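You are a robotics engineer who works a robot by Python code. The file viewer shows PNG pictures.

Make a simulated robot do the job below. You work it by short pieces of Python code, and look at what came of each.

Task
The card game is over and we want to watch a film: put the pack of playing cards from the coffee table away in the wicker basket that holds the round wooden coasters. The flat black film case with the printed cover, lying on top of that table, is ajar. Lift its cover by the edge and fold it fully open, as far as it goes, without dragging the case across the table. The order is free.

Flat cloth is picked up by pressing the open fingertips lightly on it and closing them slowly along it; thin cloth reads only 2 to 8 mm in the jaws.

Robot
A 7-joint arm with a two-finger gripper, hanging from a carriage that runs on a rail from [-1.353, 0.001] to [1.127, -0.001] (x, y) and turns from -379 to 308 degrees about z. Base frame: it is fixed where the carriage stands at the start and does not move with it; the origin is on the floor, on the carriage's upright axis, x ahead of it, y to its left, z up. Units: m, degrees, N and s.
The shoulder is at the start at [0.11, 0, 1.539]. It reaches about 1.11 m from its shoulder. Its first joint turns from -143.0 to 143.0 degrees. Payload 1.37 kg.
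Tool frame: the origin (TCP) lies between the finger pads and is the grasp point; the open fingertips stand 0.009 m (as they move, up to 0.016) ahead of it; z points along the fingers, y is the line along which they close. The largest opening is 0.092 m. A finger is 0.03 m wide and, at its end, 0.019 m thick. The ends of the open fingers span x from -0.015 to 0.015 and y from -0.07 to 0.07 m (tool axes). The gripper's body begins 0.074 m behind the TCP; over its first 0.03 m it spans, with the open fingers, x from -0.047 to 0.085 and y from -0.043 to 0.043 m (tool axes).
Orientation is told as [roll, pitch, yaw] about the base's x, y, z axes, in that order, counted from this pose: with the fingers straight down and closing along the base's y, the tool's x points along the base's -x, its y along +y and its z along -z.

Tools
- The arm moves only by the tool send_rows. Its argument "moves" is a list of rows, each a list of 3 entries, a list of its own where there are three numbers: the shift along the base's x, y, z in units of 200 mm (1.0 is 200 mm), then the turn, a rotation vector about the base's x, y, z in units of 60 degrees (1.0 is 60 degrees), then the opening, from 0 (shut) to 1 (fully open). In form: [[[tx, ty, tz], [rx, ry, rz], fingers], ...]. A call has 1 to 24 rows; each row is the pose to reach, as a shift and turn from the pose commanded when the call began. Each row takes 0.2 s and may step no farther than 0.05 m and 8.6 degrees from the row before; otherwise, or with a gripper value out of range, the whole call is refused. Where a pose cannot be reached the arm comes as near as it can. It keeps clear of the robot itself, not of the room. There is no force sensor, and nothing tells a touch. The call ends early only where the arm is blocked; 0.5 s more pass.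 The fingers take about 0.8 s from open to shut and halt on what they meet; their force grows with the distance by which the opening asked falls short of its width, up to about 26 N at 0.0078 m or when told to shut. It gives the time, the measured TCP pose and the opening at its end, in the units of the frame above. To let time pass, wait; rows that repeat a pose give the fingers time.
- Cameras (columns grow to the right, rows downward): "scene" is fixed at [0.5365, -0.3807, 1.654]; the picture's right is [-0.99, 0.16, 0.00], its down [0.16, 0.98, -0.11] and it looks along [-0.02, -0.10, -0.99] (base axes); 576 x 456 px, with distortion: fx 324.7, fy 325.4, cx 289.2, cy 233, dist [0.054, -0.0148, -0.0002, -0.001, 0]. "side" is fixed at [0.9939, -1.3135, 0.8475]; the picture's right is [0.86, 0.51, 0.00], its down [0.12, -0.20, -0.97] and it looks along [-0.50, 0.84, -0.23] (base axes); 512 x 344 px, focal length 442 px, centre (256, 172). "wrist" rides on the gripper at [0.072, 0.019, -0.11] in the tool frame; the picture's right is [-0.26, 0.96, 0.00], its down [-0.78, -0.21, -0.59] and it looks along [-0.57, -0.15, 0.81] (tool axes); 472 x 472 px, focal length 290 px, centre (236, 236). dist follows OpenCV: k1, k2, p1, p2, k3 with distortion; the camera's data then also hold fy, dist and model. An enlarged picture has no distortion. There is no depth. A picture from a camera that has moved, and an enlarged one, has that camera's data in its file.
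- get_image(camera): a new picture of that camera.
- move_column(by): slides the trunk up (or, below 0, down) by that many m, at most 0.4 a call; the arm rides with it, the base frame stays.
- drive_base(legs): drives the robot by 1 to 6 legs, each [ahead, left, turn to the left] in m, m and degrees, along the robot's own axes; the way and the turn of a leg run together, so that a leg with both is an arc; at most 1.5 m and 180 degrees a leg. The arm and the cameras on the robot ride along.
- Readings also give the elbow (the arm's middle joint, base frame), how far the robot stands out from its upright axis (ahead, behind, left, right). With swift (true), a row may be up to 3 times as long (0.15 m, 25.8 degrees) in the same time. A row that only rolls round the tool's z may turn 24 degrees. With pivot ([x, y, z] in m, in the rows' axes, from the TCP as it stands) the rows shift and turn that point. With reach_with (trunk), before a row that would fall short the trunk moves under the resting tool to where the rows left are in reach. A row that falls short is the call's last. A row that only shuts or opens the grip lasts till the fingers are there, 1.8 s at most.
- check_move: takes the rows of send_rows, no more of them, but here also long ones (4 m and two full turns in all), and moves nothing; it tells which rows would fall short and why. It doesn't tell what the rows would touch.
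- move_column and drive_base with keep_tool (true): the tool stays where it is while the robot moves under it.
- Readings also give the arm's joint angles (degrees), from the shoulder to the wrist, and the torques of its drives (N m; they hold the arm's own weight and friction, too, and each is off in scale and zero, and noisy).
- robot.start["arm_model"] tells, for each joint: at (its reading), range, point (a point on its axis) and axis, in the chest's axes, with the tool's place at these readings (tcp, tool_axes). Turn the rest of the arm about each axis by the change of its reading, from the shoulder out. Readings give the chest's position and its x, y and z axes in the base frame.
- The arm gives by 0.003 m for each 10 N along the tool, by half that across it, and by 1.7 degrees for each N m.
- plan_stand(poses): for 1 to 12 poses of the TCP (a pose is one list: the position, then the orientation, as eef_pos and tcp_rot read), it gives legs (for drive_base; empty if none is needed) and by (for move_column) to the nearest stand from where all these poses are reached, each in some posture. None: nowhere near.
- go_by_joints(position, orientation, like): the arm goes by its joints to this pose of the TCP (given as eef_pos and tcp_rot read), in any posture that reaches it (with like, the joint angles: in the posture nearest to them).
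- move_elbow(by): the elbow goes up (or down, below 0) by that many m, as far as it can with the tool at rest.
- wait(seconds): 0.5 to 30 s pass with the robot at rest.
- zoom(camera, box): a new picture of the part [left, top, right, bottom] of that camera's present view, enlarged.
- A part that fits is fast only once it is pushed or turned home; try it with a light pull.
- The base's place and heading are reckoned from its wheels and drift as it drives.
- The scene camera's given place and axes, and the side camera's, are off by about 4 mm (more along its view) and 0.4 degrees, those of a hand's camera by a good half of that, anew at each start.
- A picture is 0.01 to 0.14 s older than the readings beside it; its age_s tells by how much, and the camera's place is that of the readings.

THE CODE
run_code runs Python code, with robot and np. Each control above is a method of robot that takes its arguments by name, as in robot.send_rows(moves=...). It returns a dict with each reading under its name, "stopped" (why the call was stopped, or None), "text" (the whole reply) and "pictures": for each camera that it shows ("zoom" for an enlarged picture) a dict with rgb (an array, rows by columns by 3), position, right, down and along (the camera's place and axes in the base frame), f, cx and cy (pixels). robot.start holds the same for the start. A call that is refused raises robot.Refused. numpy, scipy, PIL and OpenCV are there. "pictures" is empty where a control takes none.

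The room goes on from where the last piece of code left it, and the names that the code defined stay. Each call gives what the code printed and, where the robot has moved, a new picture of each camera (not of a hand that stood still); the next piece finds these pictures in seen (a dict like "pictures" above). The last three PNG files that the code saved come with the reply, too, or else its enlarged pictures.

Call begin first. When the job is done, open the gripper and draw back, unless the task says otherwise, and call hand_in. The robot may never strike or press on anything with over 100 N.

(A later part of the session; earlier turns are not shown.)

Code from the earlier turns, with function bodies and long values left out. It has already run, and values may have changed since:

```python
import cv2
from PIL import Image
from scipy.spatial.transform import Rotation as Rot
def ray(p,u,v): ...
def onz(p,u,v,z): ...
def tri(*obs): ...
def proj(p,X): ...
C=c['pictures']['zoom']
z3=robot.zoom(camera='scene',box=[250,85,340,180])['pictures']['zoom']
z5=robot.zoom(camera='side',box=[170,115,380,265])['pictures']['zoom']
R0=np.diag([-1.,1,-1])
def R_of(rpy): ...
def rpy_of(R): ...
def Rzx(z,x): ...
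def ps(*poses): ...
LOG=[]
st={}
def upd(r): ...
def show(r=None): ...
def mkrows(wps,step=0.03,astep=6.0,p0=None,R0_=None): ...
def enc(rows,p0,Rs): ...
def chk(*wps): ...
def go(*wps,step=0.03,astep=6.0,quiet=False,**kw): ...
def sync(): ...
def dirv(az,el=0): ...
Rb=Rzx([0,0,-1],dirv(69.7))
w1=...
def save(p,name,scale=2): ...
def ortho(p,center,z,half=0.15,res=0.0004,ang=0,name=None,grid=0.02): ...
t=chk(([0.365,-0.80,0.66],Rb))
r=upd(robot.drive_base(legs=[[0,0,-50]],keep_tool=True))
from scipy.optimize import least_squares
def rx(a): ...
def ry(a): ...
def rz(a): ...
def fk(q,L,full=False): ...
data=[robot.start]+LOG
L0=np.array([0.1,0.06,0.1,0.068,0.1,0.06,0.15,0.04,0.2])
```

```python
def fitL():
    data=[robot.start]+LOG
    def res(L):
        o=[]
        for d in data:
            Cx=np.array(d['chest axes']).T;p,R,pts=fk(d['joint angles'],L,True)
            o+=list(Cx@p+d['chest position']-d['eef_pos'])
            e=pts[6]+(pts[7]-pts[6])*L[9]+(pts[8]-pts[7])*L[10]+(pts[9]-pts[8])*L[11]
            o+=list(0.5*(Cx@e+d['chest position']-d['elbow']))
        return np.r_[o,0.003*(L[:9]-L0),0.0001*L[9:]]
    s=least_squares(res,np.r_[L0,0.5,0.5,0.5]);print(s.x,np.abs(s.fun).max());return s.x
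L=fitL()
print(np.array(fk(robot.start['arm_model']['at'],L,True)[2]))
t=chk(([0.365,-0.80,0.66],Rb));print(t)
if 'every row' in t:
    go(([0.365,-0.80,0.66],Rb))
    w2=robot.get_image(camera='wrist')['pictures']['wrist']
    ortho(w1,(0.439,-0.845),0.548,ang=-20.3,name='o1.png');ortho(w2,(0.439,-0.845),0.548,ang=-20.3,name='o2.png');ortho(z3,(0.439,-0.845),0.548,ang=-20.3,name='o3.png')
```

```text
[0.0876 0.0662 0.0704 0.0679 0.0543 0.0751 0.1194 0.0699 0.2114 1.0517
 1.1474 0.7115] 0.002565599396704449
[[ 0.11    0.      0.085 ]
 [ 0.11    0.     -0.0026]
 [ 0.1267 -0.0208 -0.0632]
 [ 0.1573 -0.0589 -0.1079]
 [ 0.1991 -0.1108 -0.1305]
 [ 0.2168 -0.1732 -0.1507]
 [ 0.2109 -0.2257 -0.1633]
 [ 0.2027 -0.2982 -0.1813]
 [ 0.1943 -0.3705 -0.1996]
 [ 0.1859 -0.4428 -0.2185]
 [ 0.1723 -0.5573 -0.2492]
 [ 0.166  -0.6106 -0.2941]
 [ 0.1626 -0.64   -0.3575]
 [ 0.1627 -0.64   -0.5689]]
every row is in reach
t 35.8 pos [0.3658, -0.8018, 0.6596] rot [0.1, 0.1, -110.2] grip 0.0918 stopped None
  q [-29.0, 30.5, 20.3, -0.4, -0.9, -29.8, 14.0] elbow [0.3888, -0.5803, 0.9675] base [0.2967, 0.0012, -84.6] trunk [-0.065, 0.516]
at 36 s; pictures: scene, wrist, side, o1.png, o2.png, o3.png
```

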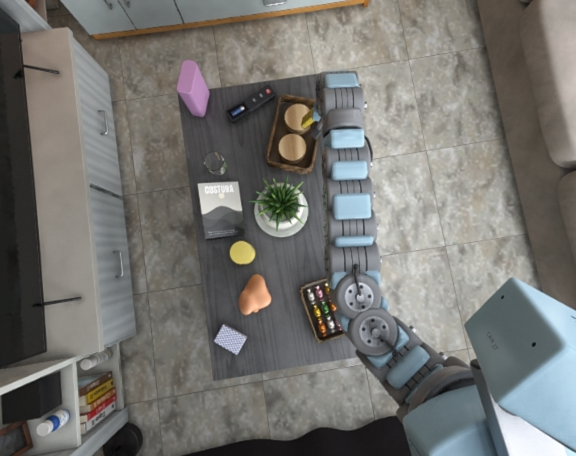

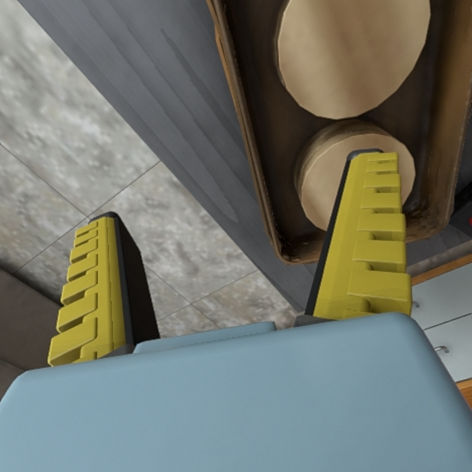

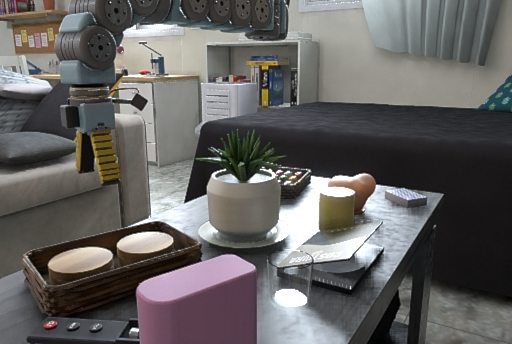

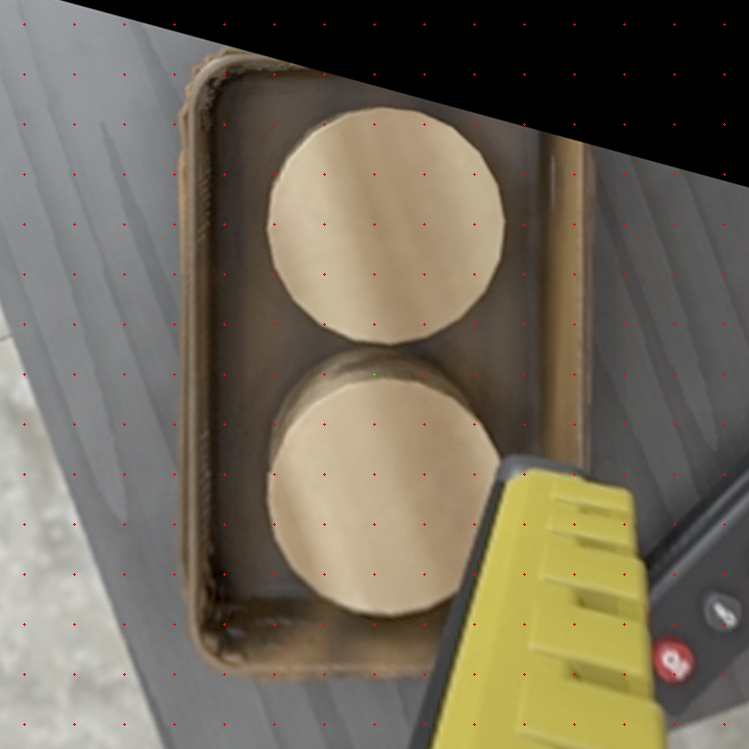

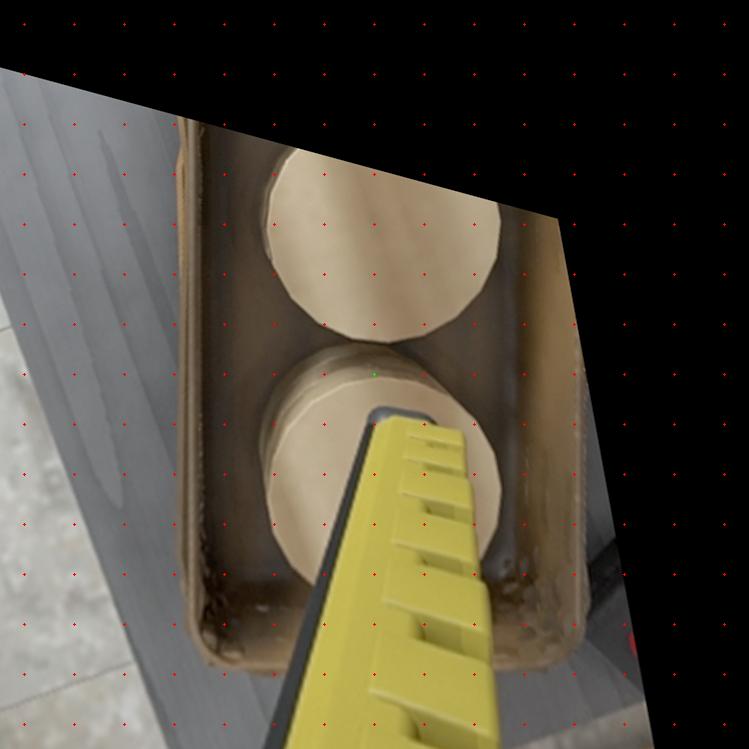

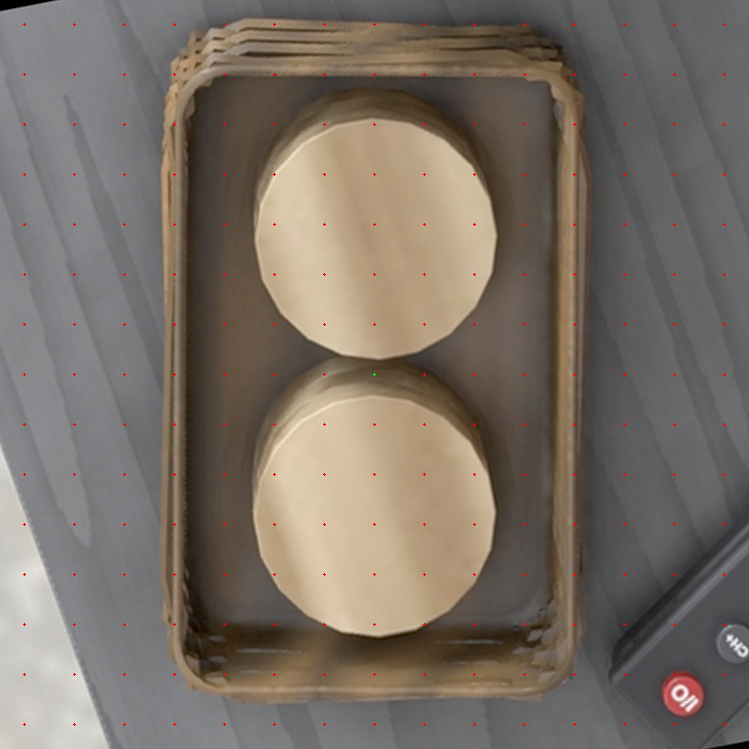

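```python
QL=np.array(robot.start['arm_model']['range'])
def ik(p,R,bx,hd,cz,q0=None,n=6,seed=0):
    Cx=rz(np.radians(hd));pl=Cx.T@(np.array(p)-[bx,0,cz]);Rl=Cx.T@R
    rng=np.random.default_rng(seed);out=[]
    for i in range(n):
        qi=np.clip(q0,QL[:,0]+.1,QL[:,1]-.1) if (q0 is not None and i==0) else rng.uniform(QL[:,0]*0.6,QL[:,1]*0.6)
        def res(q):
            a,b=fk(q,L);return np.r_[(a-pl)*10,Rot.from_matrix(b@R0@Rl.T).as_rotvec()*2,0.01*((q-QL.mean(1))/(QL[:,1]-QL[:,0])*2)**3]
        s=least_squares(res,qi,bounds=(QL[:,0],QL[:,1]),x_scale=30,max_nfev=60)
        out.append((np.linalg.norm(s.fun[:6]),s.x,s.cost))
    out.sort(key=lambda t:t[2]);return out[0][0],np.round(out[0][1],1)
aB=dirv(69.7)
def Rins(t):
    t=np.radians(t);return Rzx(-np.cos(t)*np.array([0,0,1])-np.sin(t)*aB,aB)
for t in (0,5,10,15):
    print(t,ik([0.383,-0.815,0.565],Rins(t),0.38,-90,1.01))
for bx,hd in ((-0.3,-60),(-0.1,-90),(0,-90),(-0.4,-45)):
    print('edge',bx,hd,ik([0.275,-0.45,0.516],Rzx([1,0,0],[0,1,0]),bx,hd,1.03),ik([0.29,-0.45,0.523],Rzx([0,0,-1],[0,1,0]),bx,hd,1.03))
go(([0.32,-0.66,0.74],Rzx([0,0,-1],dirv(80))))
r=upd(robot.move_column(by=0.15));sync();show()
```

```text
0 (np.float64(2.0885607921282366e-05), array([-17.9,  28.5,  12. ,   0.2,   1.9, -28.8,  14.2]))
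5 (np.float64(9.815134332830443e-05), array([ 29.5,  26.7, -20.6,   2.1,  -9.2, -28.9,  31.4]))
10 (np.float64(0.0002523109546347528), array([ 34.3,  22.8, -24.9,   6.2, -21.8, -30.5,  30.2]))
15 (np.float64(3.403777482416967e-05), array([ 26.7,  18.2, -22.8,  12.4, -32.2, -32.5,  21.8]))
edge -0.3 -60 (np.float64(7.956413425832851e-05), array([ 47.6,   0.8, -24.2,  12.5,  41.3, -25.7, -23.8])) (np.float64(8.57203112716599e-05), array([ 16.6,  25.2, -28.1,  -0. , -12.1, -27.3,  70.4]))
edge -0.1 -90 (np.float64(0.0001155483189938675), array([  2.1,  -0.9,  -8.7,  21.1,  72.4, -30.1,  -8.2])) (np.float64(8.135120766118766e-05), array([-28.5,   8.1, -29. ,  23.9, -60.3, -39. ,  23.3]))
edge 0 -90 (np.float64(0.0001055926067135437), array([ -0.5,  -0.9,   3.9,  21.5,  97.8, -30. ,  -6.6])) (np.float64(8.868132663662095e-05), array([-30.3,   5.4, -31. ,  29.3, -72.1, -39. ,   3.4]))
edge -0.4 -45 (np.float64(5.849796576611179e-06), array([ 33.6,   9.9, -14.2,   7.1,  82.1, -18.5, -31.8])) (np.float64(0.09663188750927927), array([-13.7,  26.4,   0. ,   0.7,   0. , -26.6,  58.7]))
!! off 0.09312303689206011 5.601696768766974 time_s: 37.4
eef_pos: [0.3443, -0.739, 0.6971]
tcp_rot: [-0.1, 0.1, -105.6]
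grip_width: 0.0918
joint angles: [-49.4, 37.6, 36.1, -4.2, -21.9, -27.1, 3.0]
joint torques: [0.68, 12.48, -5.02, 3.46, 0.25, -0.11, 0.2]
elbow: [0.389, -0.532, 1.0309]
out of reach, approached as far as the arm can: row 3 (row 3: joint 2, 3 at its end (1 is at the shoulder); short by 0.009 m and 1.0 degrees)
joints allow a turn about the tool's z of: [170.0, -170.0]
trunk travel left (down, up): [-0.05, 0.531]
robot x, y, heading: [0.2967, 0.0012, -84.6]
stands out: [0.804, 0.14, 0.226, 0.128]
chest position: [0.3008, -0.0, 1.0489]
chest axes: [[0.0921, -0.9958, 0.0], [0.9958, 0.0921, -0.0001], [0.0001, 0.0, 1.0]]
t 39.9 pos [0.3444, -0.7389, 0.8451] rot [-0.1, 0.2, -105.6] grip 0.0918 stopped None
  q [-49.0, 37.5, 36.0, -4.4, -21.8, -26.9, 3.1] elbow [0.39, -0.5291, 1.1839] base [0.2967, 0.0012, -84.6] trunk [-0.2, 0.381]
at 40 s; pictures: scene, wrist, side
```

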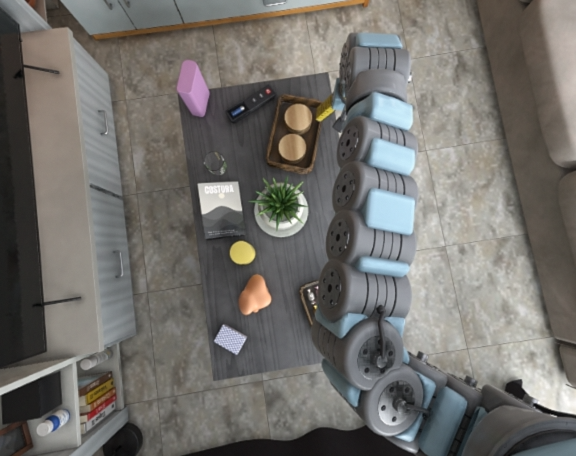

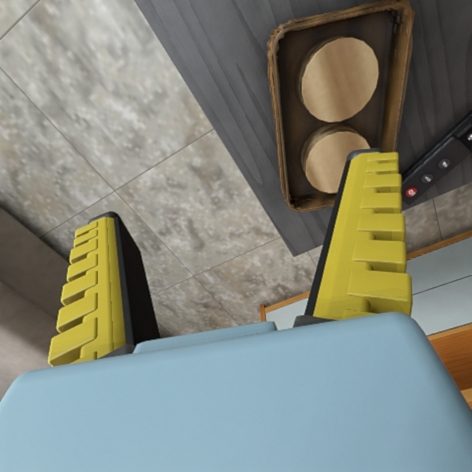

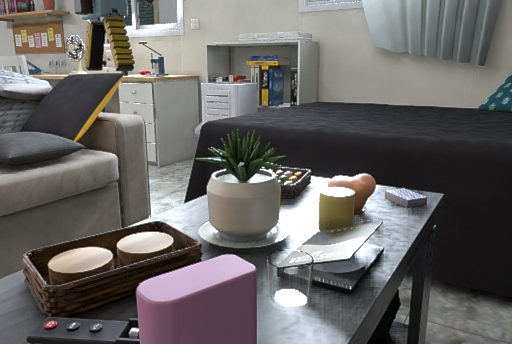

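```python
L=fitL()
for j2 in (10,15,20,25,30):
    print([ (j4,np.round(fk([0,j2,0,j4,0,-(3*j2+4*j4)/3,0],L)[0][[0,2]],2).tolist()) for j4 in (-10,-5,0,5,10,15) if 3*j2+4*j4<117])
def world_fk(q,r=None):
    r=r or st['r'];Cx=np.array(r['chest axes']).T;p,R=fk(q,L);return Cx@p+r['chest position'],Cx@R@R0
```

```text
[0.0854 0.0674 0.0682 0.0696 0.0428 0.0841 0.1072 0.0669 0.2156 1.3474
 0.6565 0.718 ] 0.0029033020385157704
[(-10, [0.25, -0.99]), (-5, [0.35, -0.98]), (0, [0.45, -0.94]), (5, [0.53, -0.88]), (10, [0.6, -0.81]), (15, [0.65, -0.72])]
[(-10, [0.41, -0.93]), (-5, [0.51, -0.9]), (0, [0.59, -0.84]), (5, [0.66, -0.77]), (10, [0.71, -0.68]), (15, [0.73, -0.58])]
[(-10, [0.55, -0.84]), (-5, [0.64, -0.79]), (0, [0.71, -0.72]), (5, [0.76, -0.63]), (10, [0.78, -0.53])]
[(-10, [0.67, -0.73]), (-5, [0.74, -0.65]), (0, [0.79, -0.56]), (5, [0.82, -0.47]), (10, [0.82, -0.37])]
[(-10, [0.76, -0.58]), (-5, [0.81, -0.5]), (0, [0.83, -0.4]), (5, [0.84, -0.3])]
at 40 s; pictures: none, as the robot has not moved
```

```python
r=upd(robot.move_column(by=0.37));sync()
qn=[0,17,0,3,0,-21,20]
p,R=world_fk(qn);print(p,rpy_of(R))
r=upd(robot.go_by_joints(position=p.tolist(),orientation=rpy_of(R).tolist(),like=qn));sync();show()
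r=upd(robot.drive_base(legs=[[0,0,84.6],[-0.19,0,0],[0,0,-15]]));sync();show();print(r['text'][-40:])
```

```text
[ 0.3635 -0.6799  0.8232] [   0.       -0.     -104.7158]
t 49.7 pos [0.3646, -0.6793, 0.8223] rot [0.2, 0.0, -104.7] grip 0.0918 stopped None
  q [-2.5, 16.9, 1.4, 3.0, 2.1, -20.9, 19.4] elbow [0.3461, -0.4978, 1.2084] base [0.2967, 0.0012, -84.6] trunk [-0.57, 0.011]
t 55.9 pos [0.7705, -0.1753, 0.823] rot [0.0, -0.1, -34.7] grip 0.0918 stopped None
  q [-2.4, 16.9, 1.4, 3.1, 2.2, -21.0, 19.2] elbow [0.5924, -0.1265, 1.2094] base [0.1088, 0.0017, -14.9] trunk [-0.569, 0.012]
 [0.2565, 0.9665, 0.0], [0.0, 0.0, 1.0]]
at 56 s; pictures: scene, wrist, side
```

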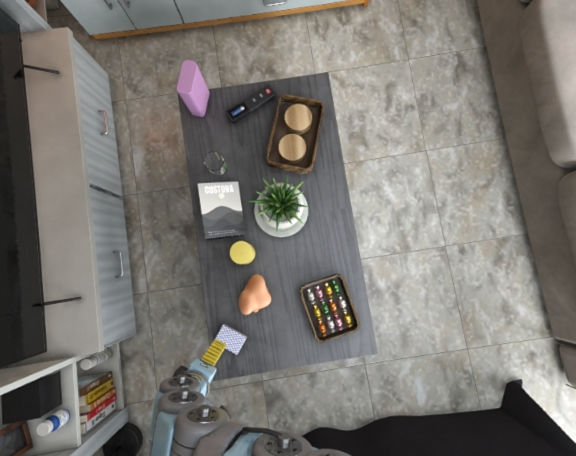

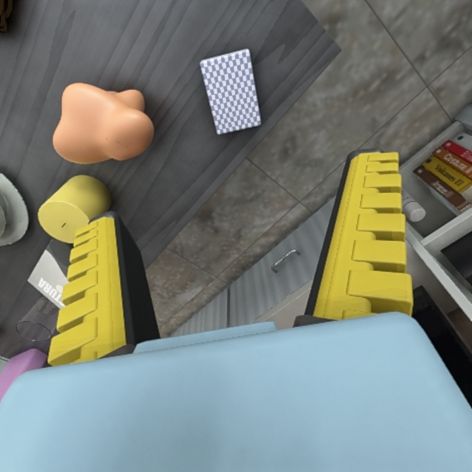

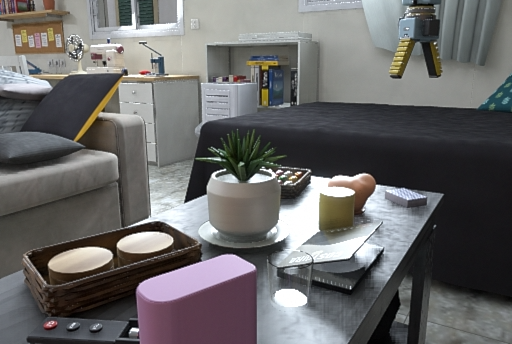

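```python
def pic(cam='wrist'): return robot.get_image(camera=cam)['pictures'][cam]
def zm(cam,box): return robot.zoom(camera=cam,box=[float(b) for b in box])['pictures']['zoom']
def gochk(*wps,**kw):
    t=chk(*wps)
    if 'every row' not in t: print('CHECK:',t);return False
    return go(*wps,**kw)
c1=zm('wrist',[170,30,290,150])
r=upd(robot.move_column(by=-0.21));sync()
Rc=Rzx([0,0,-1],dirv(142.2))
gochk(([0.7686,-0.178,0.61],Rc))
uv=proj(pic(),[0.7686,-0.178,0.526]);print(uv)
c2=zm('wrist',[uv[0]-100,uv[1]-100,uv[0]+100,uv[1]+100])
```

```text
t 59.6 pos [0.7697, -0.1777, 0.6101] rot [0.1, 0.1, -37.5] grip 0.0918 stopped None
  q [-2.8, 17.3, 1.8, 2.3, 2.6, -20.3, 21.3] elbow [0.5947, -0.1278, 0.998] base [0.1088, 0.0018, -14.9] trunk [-0.359, 0.222]
[238.276  159.5485]
at 60 s; pictures: scene, wrist, side, 074_zoom.png, 079_zoom.png
```

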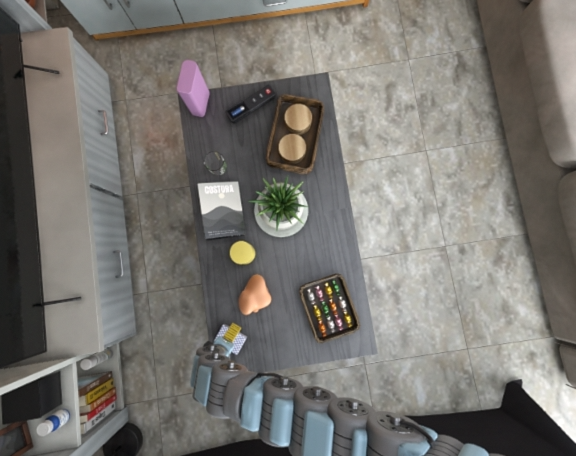

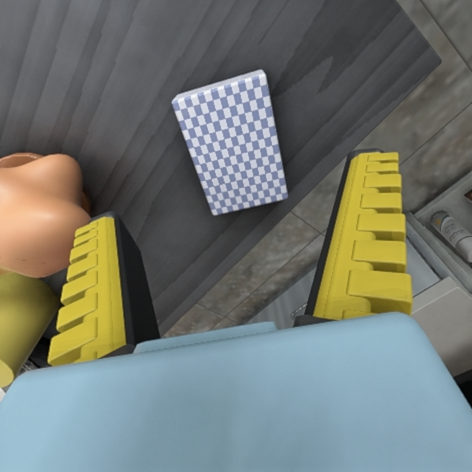

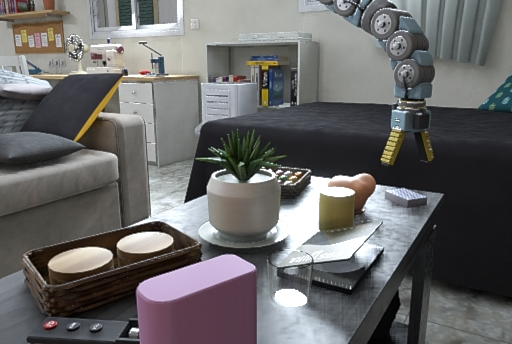

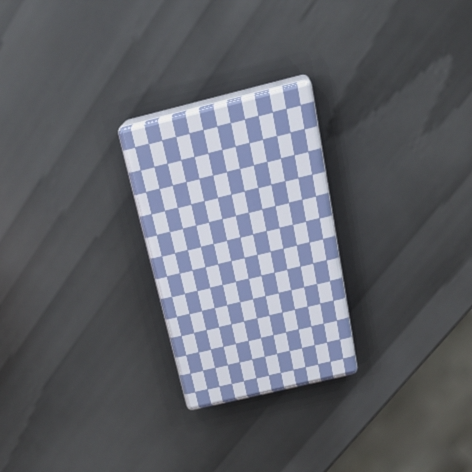

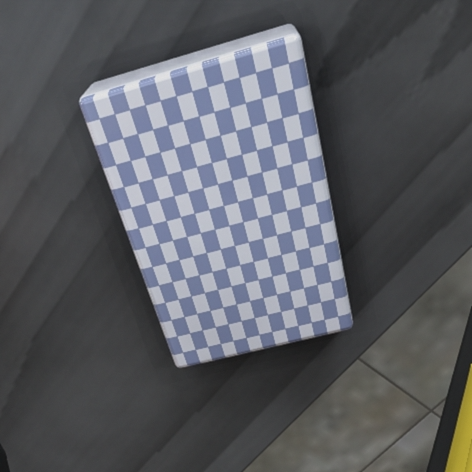

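```python
P=[]
for a_,b_ in (((117,127),(78,98)),((310,76),(301,35)),((358,373),(354,328)),((188,411),(177,369))):
    x,e=tri((c1,*a_),(c2,*b_));print(x,e,onz(c2,*b_,0.524));P.append(onz(c2,*b_,0.524))
P=np.array(P);print(P.mean(0),[np.linalg.norm(P[i]-P[(i+1)%4]) for i in range(4)])
d=(P[0]+P[1]-P[2]-P[3]);print(np.degrees(np.arctan2(d[1],d[0])))
w=pic();print(onz(w,442,62,0.505))
```

```text
[ 0.7132 -0.1754  0.519 ] [0.0007, 0.0007] [ 0.7127 -0.1739  0.524 ]
[ 0.7512 -0.127   0.517 ] [0.0003, 0.0003] [ 0.7501 -0.127   0.524 ]
[ 0.8233 -0.1827  0.5143] [0.0004, 0.0004] [ 0.8183 -0.18    0.524 ]
[ 0.7845 -0.2314  0.5163] [0.0007, 0.0007] [ 0.7816 -0.2275  0.524 ]
[ 0.7657 -0.1771  0.524 ] [np.float64(0.059931238618771976), np.float64(0.0863390985742484), np.float64(0.060078169859909956), np.float64(0.0872598672150026)]
142.12603373473678
[ 0.8379 -0.0544  0.505 ]
at 60 s; pictures: none, as the robot has not moved
```

```python
gochk(([0.7665,-0.178,0.555],Rc))
def mark(p,pts,name,scale=2):
    im=cv2.resize(p['rgb'],None,fx=scale,fy=scale,interpolation=cv2.INTER_CUBIC).copy()
    for X in pts:
        u,v=proj(p,X);cv2.circle(im,(int(round((u+.5)*scale-.5)),int(round((v+.5)*scale-.5))),2,(255,0,0),-1)
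    Image.fromarray(im).save(name)
def tool(x,y,z): return st['p']+st['R']@np.array([x,y,z])
s1=zm('side',[365,160,455,220])
mark(s1,[tool(x,y,0.009) for x in(-.015,.015) for y in(-.046,.046,-.065,.065)],'s1.png')
c3=pic()
mark(c3,[tool(x,y,0.009) for x in(-.015,.015) for y in(-.046,.046,-.065,.065)],'c3.png')
```

```text
CHECK: would fall short: row 1 (row 1: the arm can't take that pose from this posture; short by 0.054 m and 0.0 degrees; the last pose is in reach with the trunk moved by -0.1 m; with reach_with the robot looks for a place from which the rows are in reach)
at 60 s; pictures: scene, wrist, side, s1.png, c3.png
```

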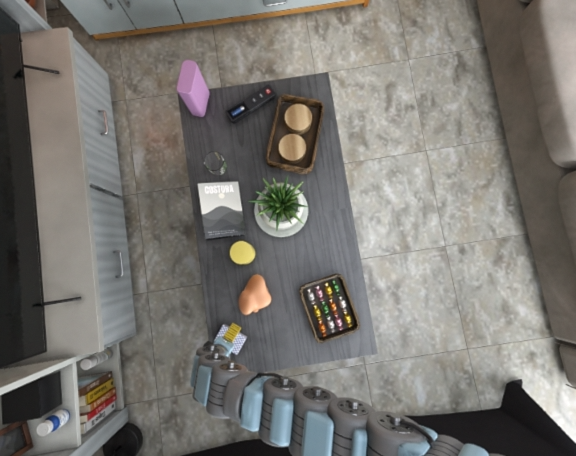

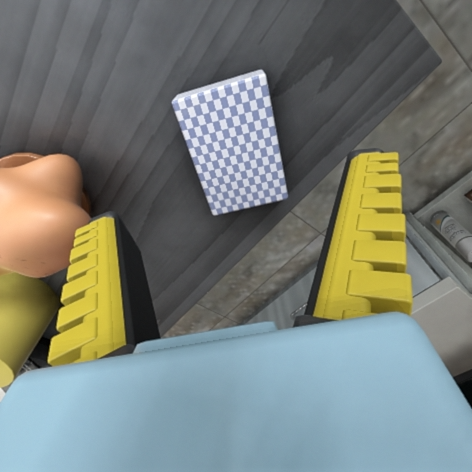

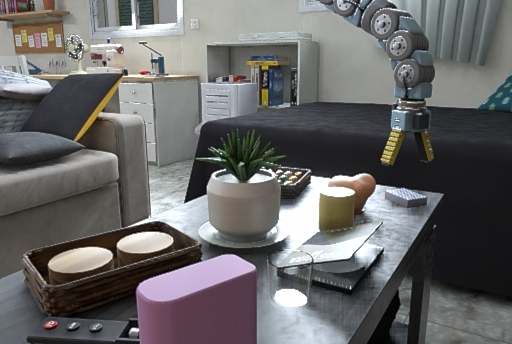

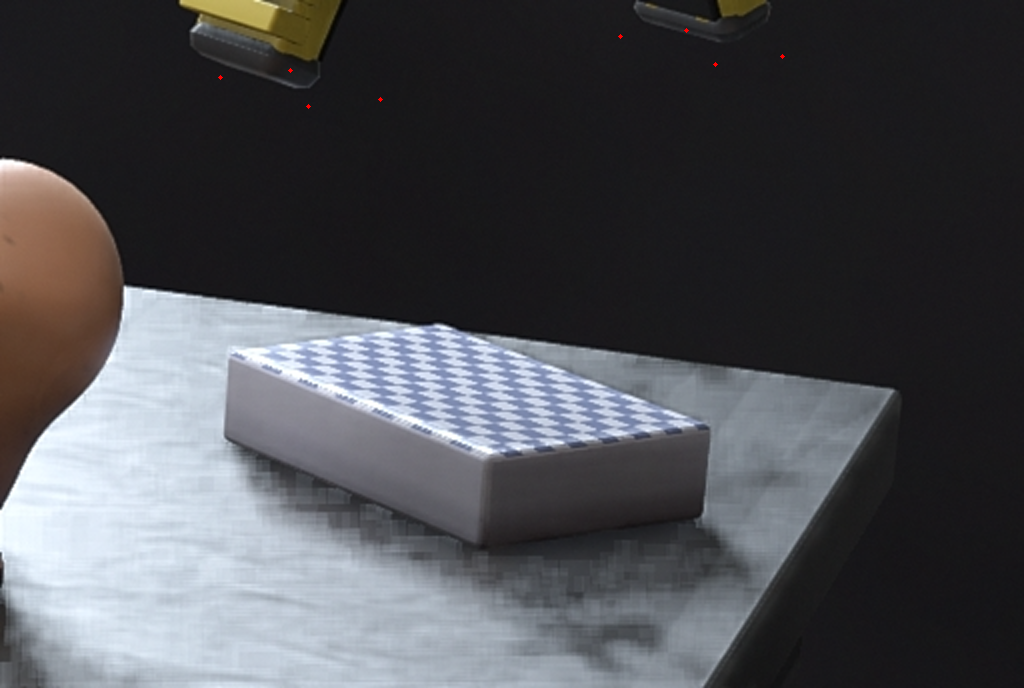

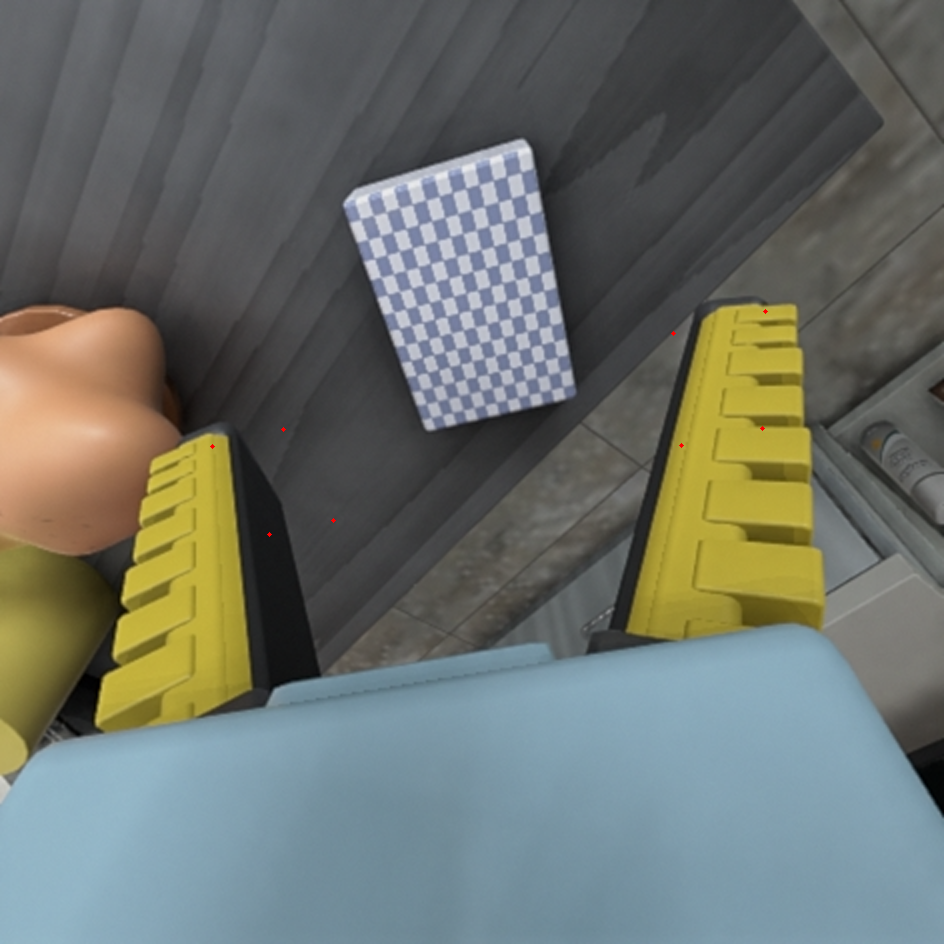

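```python
r=upd(robot.move_column(by=-0.14,keep_tool=True));sync();show()
gochk(([0.767,-0.178,0.545],Rc))
c3=pic()
s1=zm('side',[365,160,455,220])
ortho(c3,(0.767,-0.178),0.521,half=0.08,res=0.00025,ang=52.2,name='o1.png',grid=0.01);
```

```text
t 62.7 pos [0.7694, -0.1786, 0.6114] rot [0.0, 0.0, -37.5] grip 0.0918 stopped None
  q [-11.1, 13.0, 7.4, 11.1, 11.5, -28.2, 23.2] elbow [0.5572, -0.1237, 0.9293] base [0.1088, 0.0018, -14.9] trunk [-0.307, 0.274]
CHECK: would fall short: row 1 (row 1: the arm can't take that pose from this posture; short by 0.009 m and 0.0 degrees; the last pose is in reach with the trunk moved by -0.05 m; with reach_with the robot looks for a place from which the rows are in reach)
at 63 s; pictures: scene, wrist, side, o1.png
```

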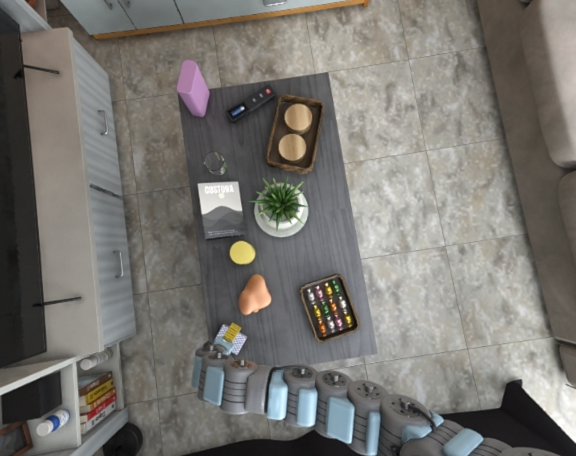

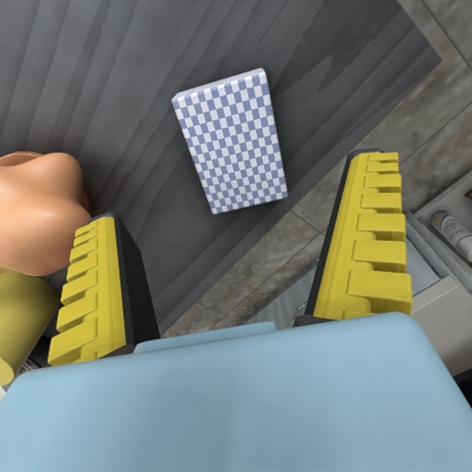

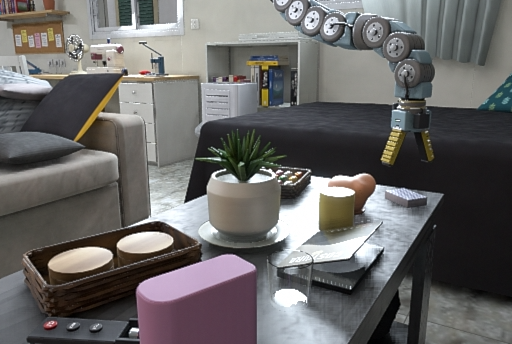

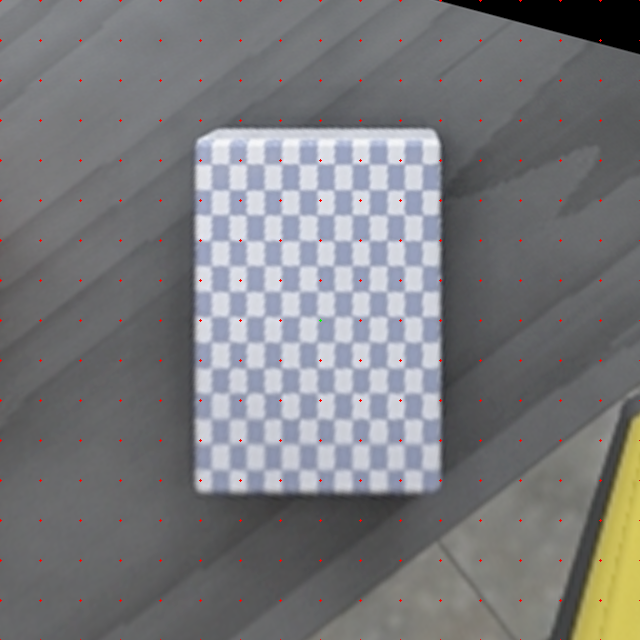

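```python
print(r['text'][-100:])
r=upd(robot.move_column(by=-0.066));sync();show()
gochk(([0.7668,-0.178,0.535],Rc))
c3=pic()
s1=zm('side',[365,160,455,220])
ortho(c3,(0.767,-0.178),0.521,half=0.08,res=0.00025,ang=52.2,name='o1.png',grid=0.01);
```

```text
0.1126, 0.0002, 1.3103]
chest axes: [[0.9665, -0.2568, 0.0], [0.2568, 0.9665, 0.0], [0.0, 0.0, 1.0]]
t 64.0 pos [0.7692, -0.1767, 0.5457] rot [0.1, 0.0, -37.5] grip 0.0918 stopped None
  q [-11.1, 13.0, 7.4, 11.1, 11.6, -28.2, 23.1] elbow [0.5589, -0.1253, 0.8686] base [0.1089, 0.0018, -14.9] trunk [-0.241, 0.34]
t 64.5 pos [0.7656, -0.1797, 0.5334] rot [0.1, 0.1, -37.5] grip 0.0918 stopped None
  q [-11.1, 13.2, 7.3, 10.4, 11.4, -27.4, 22.6] elbow [0.5589, -0.1224, 0.8664] base [0.1088, 0.0018, -14.9] trunk [-0.241, 0.34]
at 65 s; pictures: scene, wrist, side, o1.png
```

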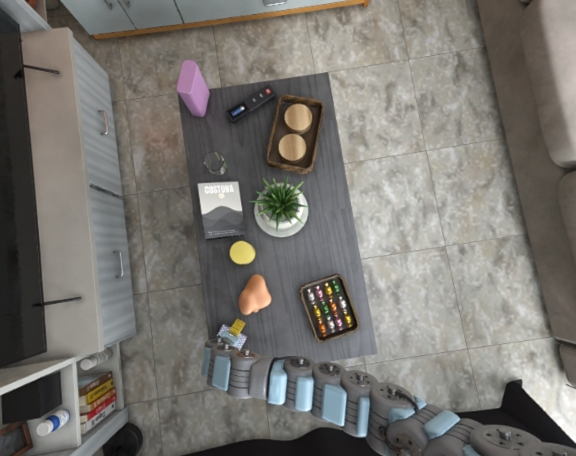

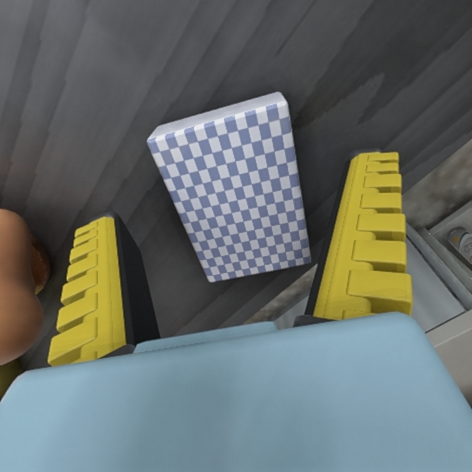

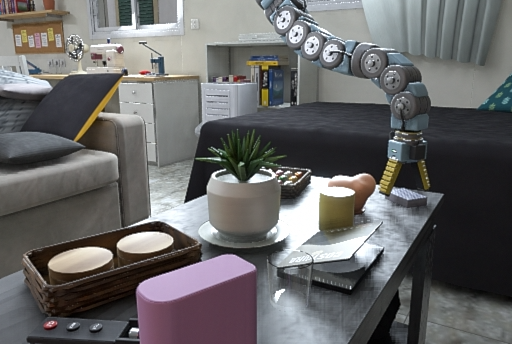

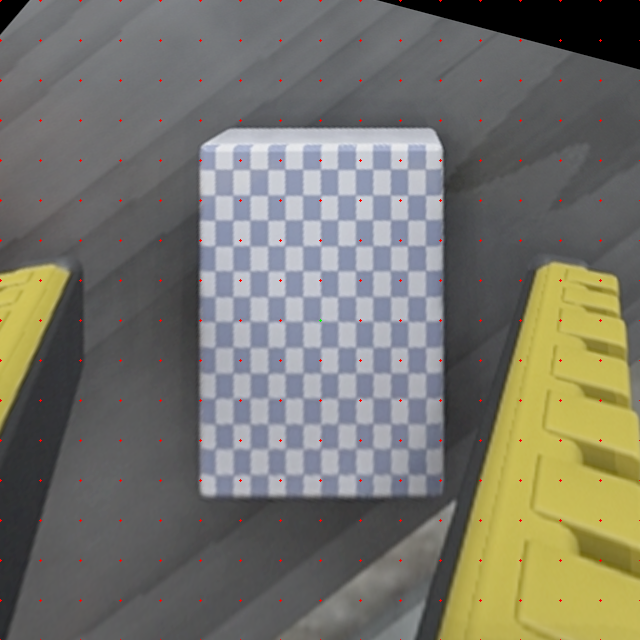

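```python
def grip(g,n=1):
    g0=st['g']
    return go(*[(None,None,g0+(g-g0)*(i+1)/n) for i in range(n)],(None,None,g))
gochk(([0.7675,-0.1772,0.518],Rc),step=0.006)
grip(0.72,2)
grip(0.5,5)
s1=zm('side',[365,160,455,220])
```

```text
t 65.6 pos [0.7673, -0.1791, 0.5173] rot [0.1, 0.0, -37.5] grip 0.0918 stopped None
  q [-11.3, 14.3, 7.0, 7.9, 10.7, -25.1, 21.5] elbow [0.5708, -0.1222, 0.867] base [0.1088, 0.0018, -14.9] trunk [-0.241, 0.34]
t 66.7 pos [0.7674, -0.1791, 0.5175] rot [0.1, 0.0, -38.0] grip 0.0667 stopped None
  q [-11.3, 14.3, 7.0, 7.9, 10.7, -25.2, 22.0] elbow [0.5708, -0.1222, 0.867] base [0.1088, 0.0018, -14.9] trunk [-0.241, 0.34]
t 68.7 pos [0.7658, -0.1783, 0.5171] rot [0.0, 0.0, -38.0] grip 0.0613 stopped None
  q [-11.4, 14.2, 7.0, 8.0, 10.7, -25.2, 22.1] elbow [0.5689, -0.1225, 0.867] base [0.1088, 0.0018, -14.9] trunk [-0.241, 0.34]
at 69 s; pictures: scene, wrist, side, 101_zoom.png
```

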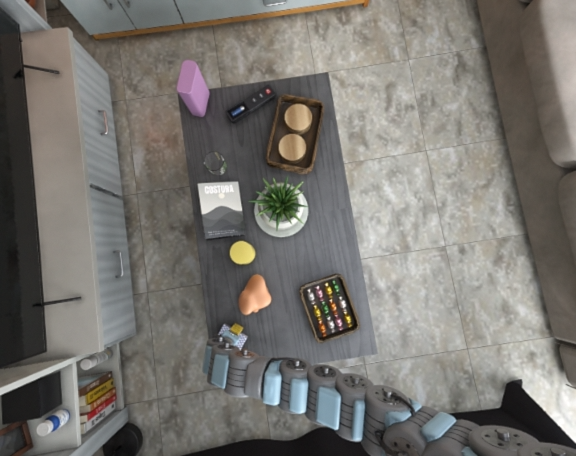

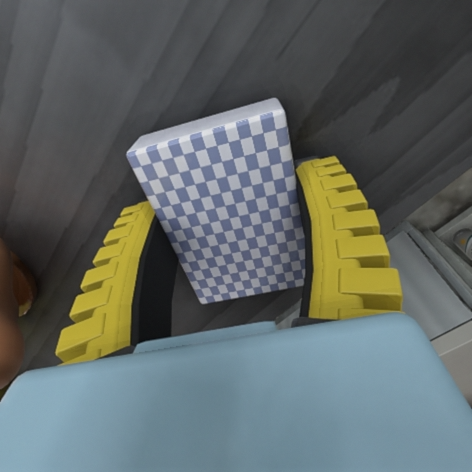

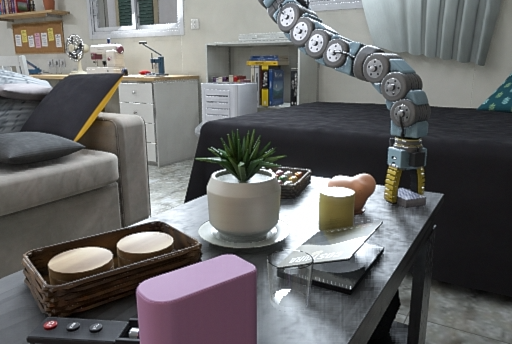

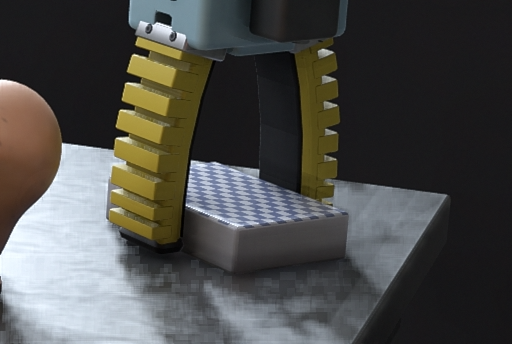

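```python
def base_to(x,hd,keep=False):
    bx,by,h=st['r']['robot x, y, heading'];legs=[]
    dx=x-bx;hr=np.radians(h)
    if abs(dx)>0.003: legs.append([float(dx*np.cos(hr)),float(-dx*np.sin(hr)),0])
    if abs(hd-h)>0.3: legs.append([0,0,float(hd-h)])
    r=upd(robot.drive_base(legs=legs,keep_tool=keep));sync();show()
    if 'cut' in r['text'] or r['stopped']: print(r['text'][-100:])
def col(by,keep=False):
    r=upd(robot.move_column(by=float(by),keep_tool=keep));sync();show()
gochk(([0.7675,-0.1772,0.545],Rc),step=0.008)
col(0.13)
w=pic();save(w,'a.png',1)
if st['r']['grip_width']>0.055:
    base_to(-0.215,-41.4)
```

```text
t 70.0 pos [0.7673, -0.1804, 0.5448] rot [0.1, 0.0, -38.0] grip 0.0613 stopped None
  q [-10.8, 12.8, 7.4, 11.4, 11.6, -28.4, 23.7] elbow [0.5567, -0.1264, 0.8644] base [0.1088, 0.0018, -14.9] trunk [-0.241, 0.34]
t 72.3 pos [0.7662, -0.1789, 0.575] rot [0.0, 0.0, -38.0] grip 0.0613 stopped None
  q [-16.4, 12.4, 11.2, 12.1, 17.8, -29.3, 24.8] elbow [0.554, -0.1289, 0.8874] base [0.1088, 0.0018, -14.9] trunk [-0.256, 0.325]
t 75.9 pos [0.2962, -0.4535, 0.5752] rot [0.0, 0.0, -64.8] grip 0.0613 stopped None
  q [-16.4, 12.4, 11.2, 12.1, 17.8, -29.3, 24.8] elbow [0.1255, -0.3164, 0.888] base [-0.2091, -0.0006, -41.7] trunk [-0.256, 0.325]
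at 76 s; pictures: scene, wrist, side, a.png
```

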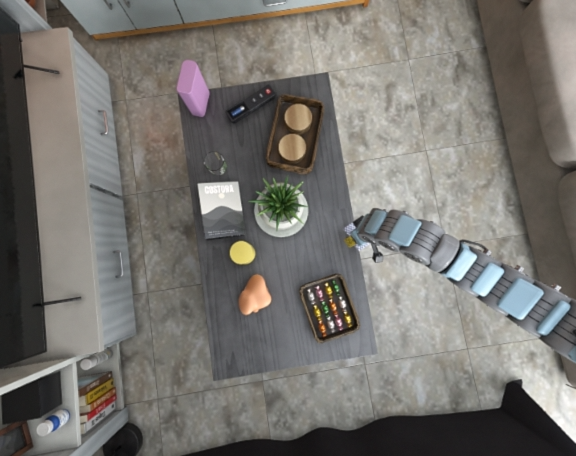

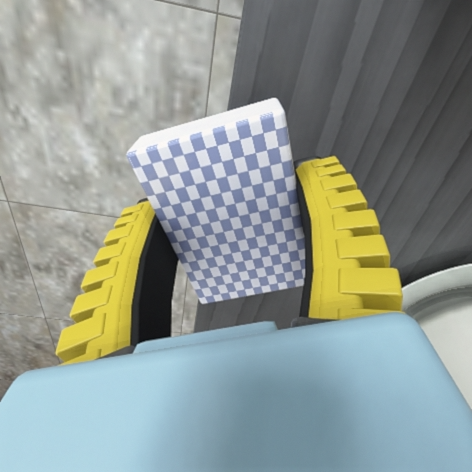

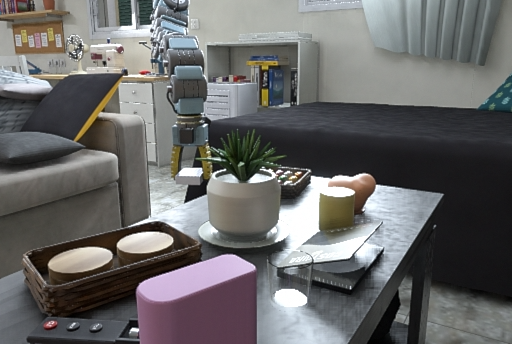

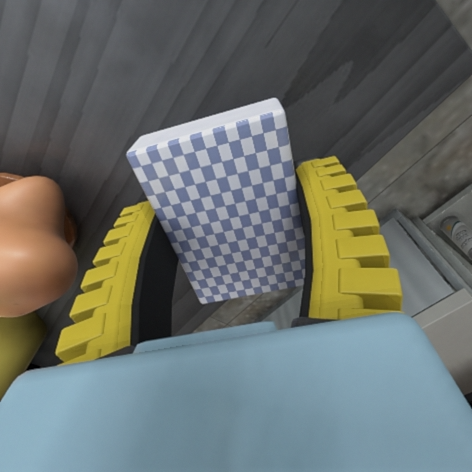

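```python
for d in LOG[-4:]: print({k:d[k] for k in d if k not in('chest axes',)})
now=zm('scene',[160,50,400,390])
df=np.abs(now['rgb'].astype(int)-C['rgb'].astype(int)).max(2)
Image.fromarray(np.hstack([now['rgb'],np.repeat(np.clip(df*4,0,255).astype(np.uint8)[...,None],3,2)])).save('d.png')
print(onz(z5,339,127,0.545),tri((C,320,316),(z5,303,160)))
```

```text
{'stopped': None, 'time_s': 68.7, 'eef_pos': [0.7658, -0.1783, 0.5171], 'tcp_rot': [0.0, 0.0, -38.0], 'grip_width': 0.0613, 'joint angles': [-11.4, 14.2, 7.0, 8.0, 10.7, -25.2, 22.1], 'joint torques': [0.03, 19.02, 4.33, 3.8, 0.21, -0.39, 0.13], 'elbow': [0.5689, -0.1225, 0.867], "joints allow a turn about the tool's z of": [160.0, -190.0], 'trunk travel left (down, up)': [-0.241, 0.34], 'robot x, y, heading': [0.1088, 0.0018, -14.9], 'stands out': [0.732, 0.14, 0.1, 0.128], 'chest position': [0.1121, -0.0006, 1.2435]}
{'stopped': None, 'time_s': 70.0, 'eef_pos': [0.7673, -0.1804, 0.5448], 'tcp_rot': [0.1, 0.0, -38.0], 'grip_width': 0.0613, 'joint angles': [-10.8, 12.8, 7.4, 11.4, 11.6, -28.4, 23.7], 'joint torques': [-0.12, 20.93, 4.07, 4.88, 0.11, 0.07, 0.23], 'elbow': [0.5567, -0.1264, 0.8644], "joints allow a turn about the tool's z of": [150.0, -190.0], 'trunk travel left (down, up)': [-0.241, 0.34], 'robot x, y, heading': [0.1088, 0.0018, -14.9], 'stands out': [0.733, 0.14, 0.1, 0.128], 'chest position': [0.112, -0.0005, 1.2435]}
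{'stopped': None, 'time_s': 72.3, 'eef_pos': [0.7662, -0.1789, 0.575], 'tcp_rot': [0.0, 0.0, -38.0], 'grip_width': 0.0613, 'joint angles': [-16.4, 12.4, 11.2, 12.1, 17.8, -29.3, 24.8], 'joint torques': [0.23, 19.93, 5.83, 4.83, 0.21, -0.07, 0.17], 'elbow': [0.554, -0.1289, 0.8874], 'out of reach, approached as far as the arm can': 'row 1', 'trunk travel left (down, up)': [-0.256, 0.325], 'robot x, y, heading': [0.1088, 0.0018, -14.9], 'stands out': [0.734, 0.14, 0.1, 0.128], 'chest position': [0.1127, 0.0006, 1.2596]}
{'stopped': None, 'time_s': 75.9, 'eef_pos': [0.2962, -0.4535, 0.5752], 'tcp_rot': [0.0, 0.0, -64.8], 'grip_width': 0.0613, 'joint angles': [-16.4, 12.4, 11.2, 12.1, 17.8, -29.3, 24.8], 'joint torques': [0.46, 19.54, 6.56, 4.63, 0.07, -0.06, 0.19], 'elbow': [0.1255, -0.3164, 0.888], 'trunk travel left (down, up)': [-0.256, 0.325], 'robot x, y, heading': [-0.2091, -0.0006, -41.7], 'stands out': [0.734, 0.14, 0.1, 0.128], 'chest position': [-0.2092, -0.0001, 1.2578]}
[ 0.4834 -0.1344  0.545 ] (array([ 0.5055, -0.3072,  0.5446]), [0.0088, 0.0088])
at 76 s; pictures: d.png
```

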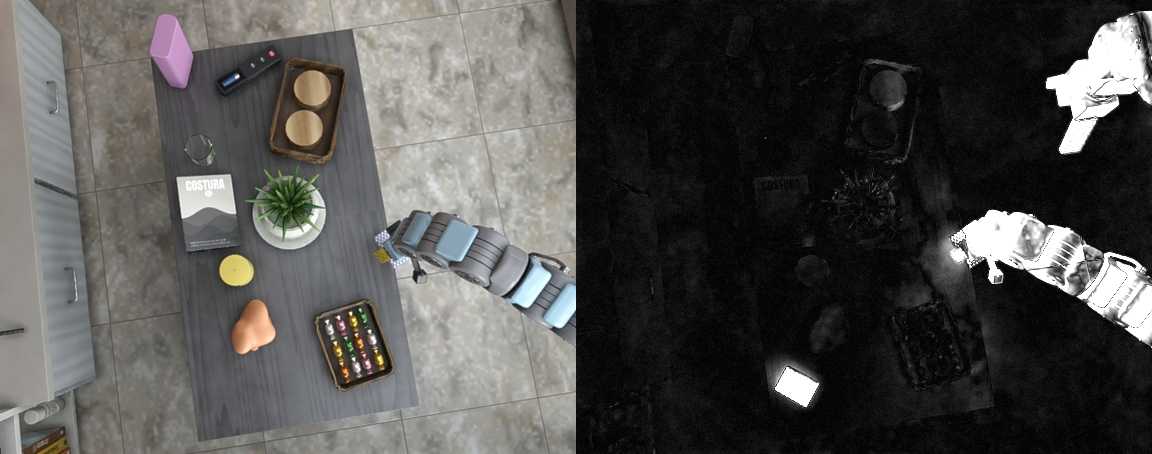

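```python
def col(by,keep=False):
    z0=st['r']['trunk travel left (down, up)'][0]
    r=upd(robot.move_column(by=float(by),keep_tool=keep));sync();show()
    d=z0-r['trunk travel left (down, up)'][0]
    if abs(d-by)>0.02:
        print('!! trunk moved',d,[ (k,v) for k,v in r.items() if 'reach' in k or 'cut' in k]);return False
    return True
Re=Rzx([0,0,-1],dirv(89.1))
gochk(([0.297,-0.45,0.545],Re))
w=pic()
ortho(w,(0.297,-0.45),0.501,half=0.1,res=0.0003,ang=-0.9,name='o1.png',grid=0.01);
ortho(w,(0.297,-0.45),st['p'][2]+0.004,half=0.1,res=0.0003,ang=-0.9,name='o2.png',grid=0.01);
```

```text
t 77.4 pos [0.2966, -0.4502, 0.5451] rot [-0.1, -0.1, -90.9] grip 0.0613 stopped None
  q [-17.3, 13.5, 10.6, 9.1, 16.1, -26.4, 49.4] elbow [0.1399, -0.31, 0.8853] base [-0.2091, -0.0006, -41.7] trunk [-0.256, 0.325]
at 77 s; pictures: scene, wrist, side, o1.png, o2.png
```

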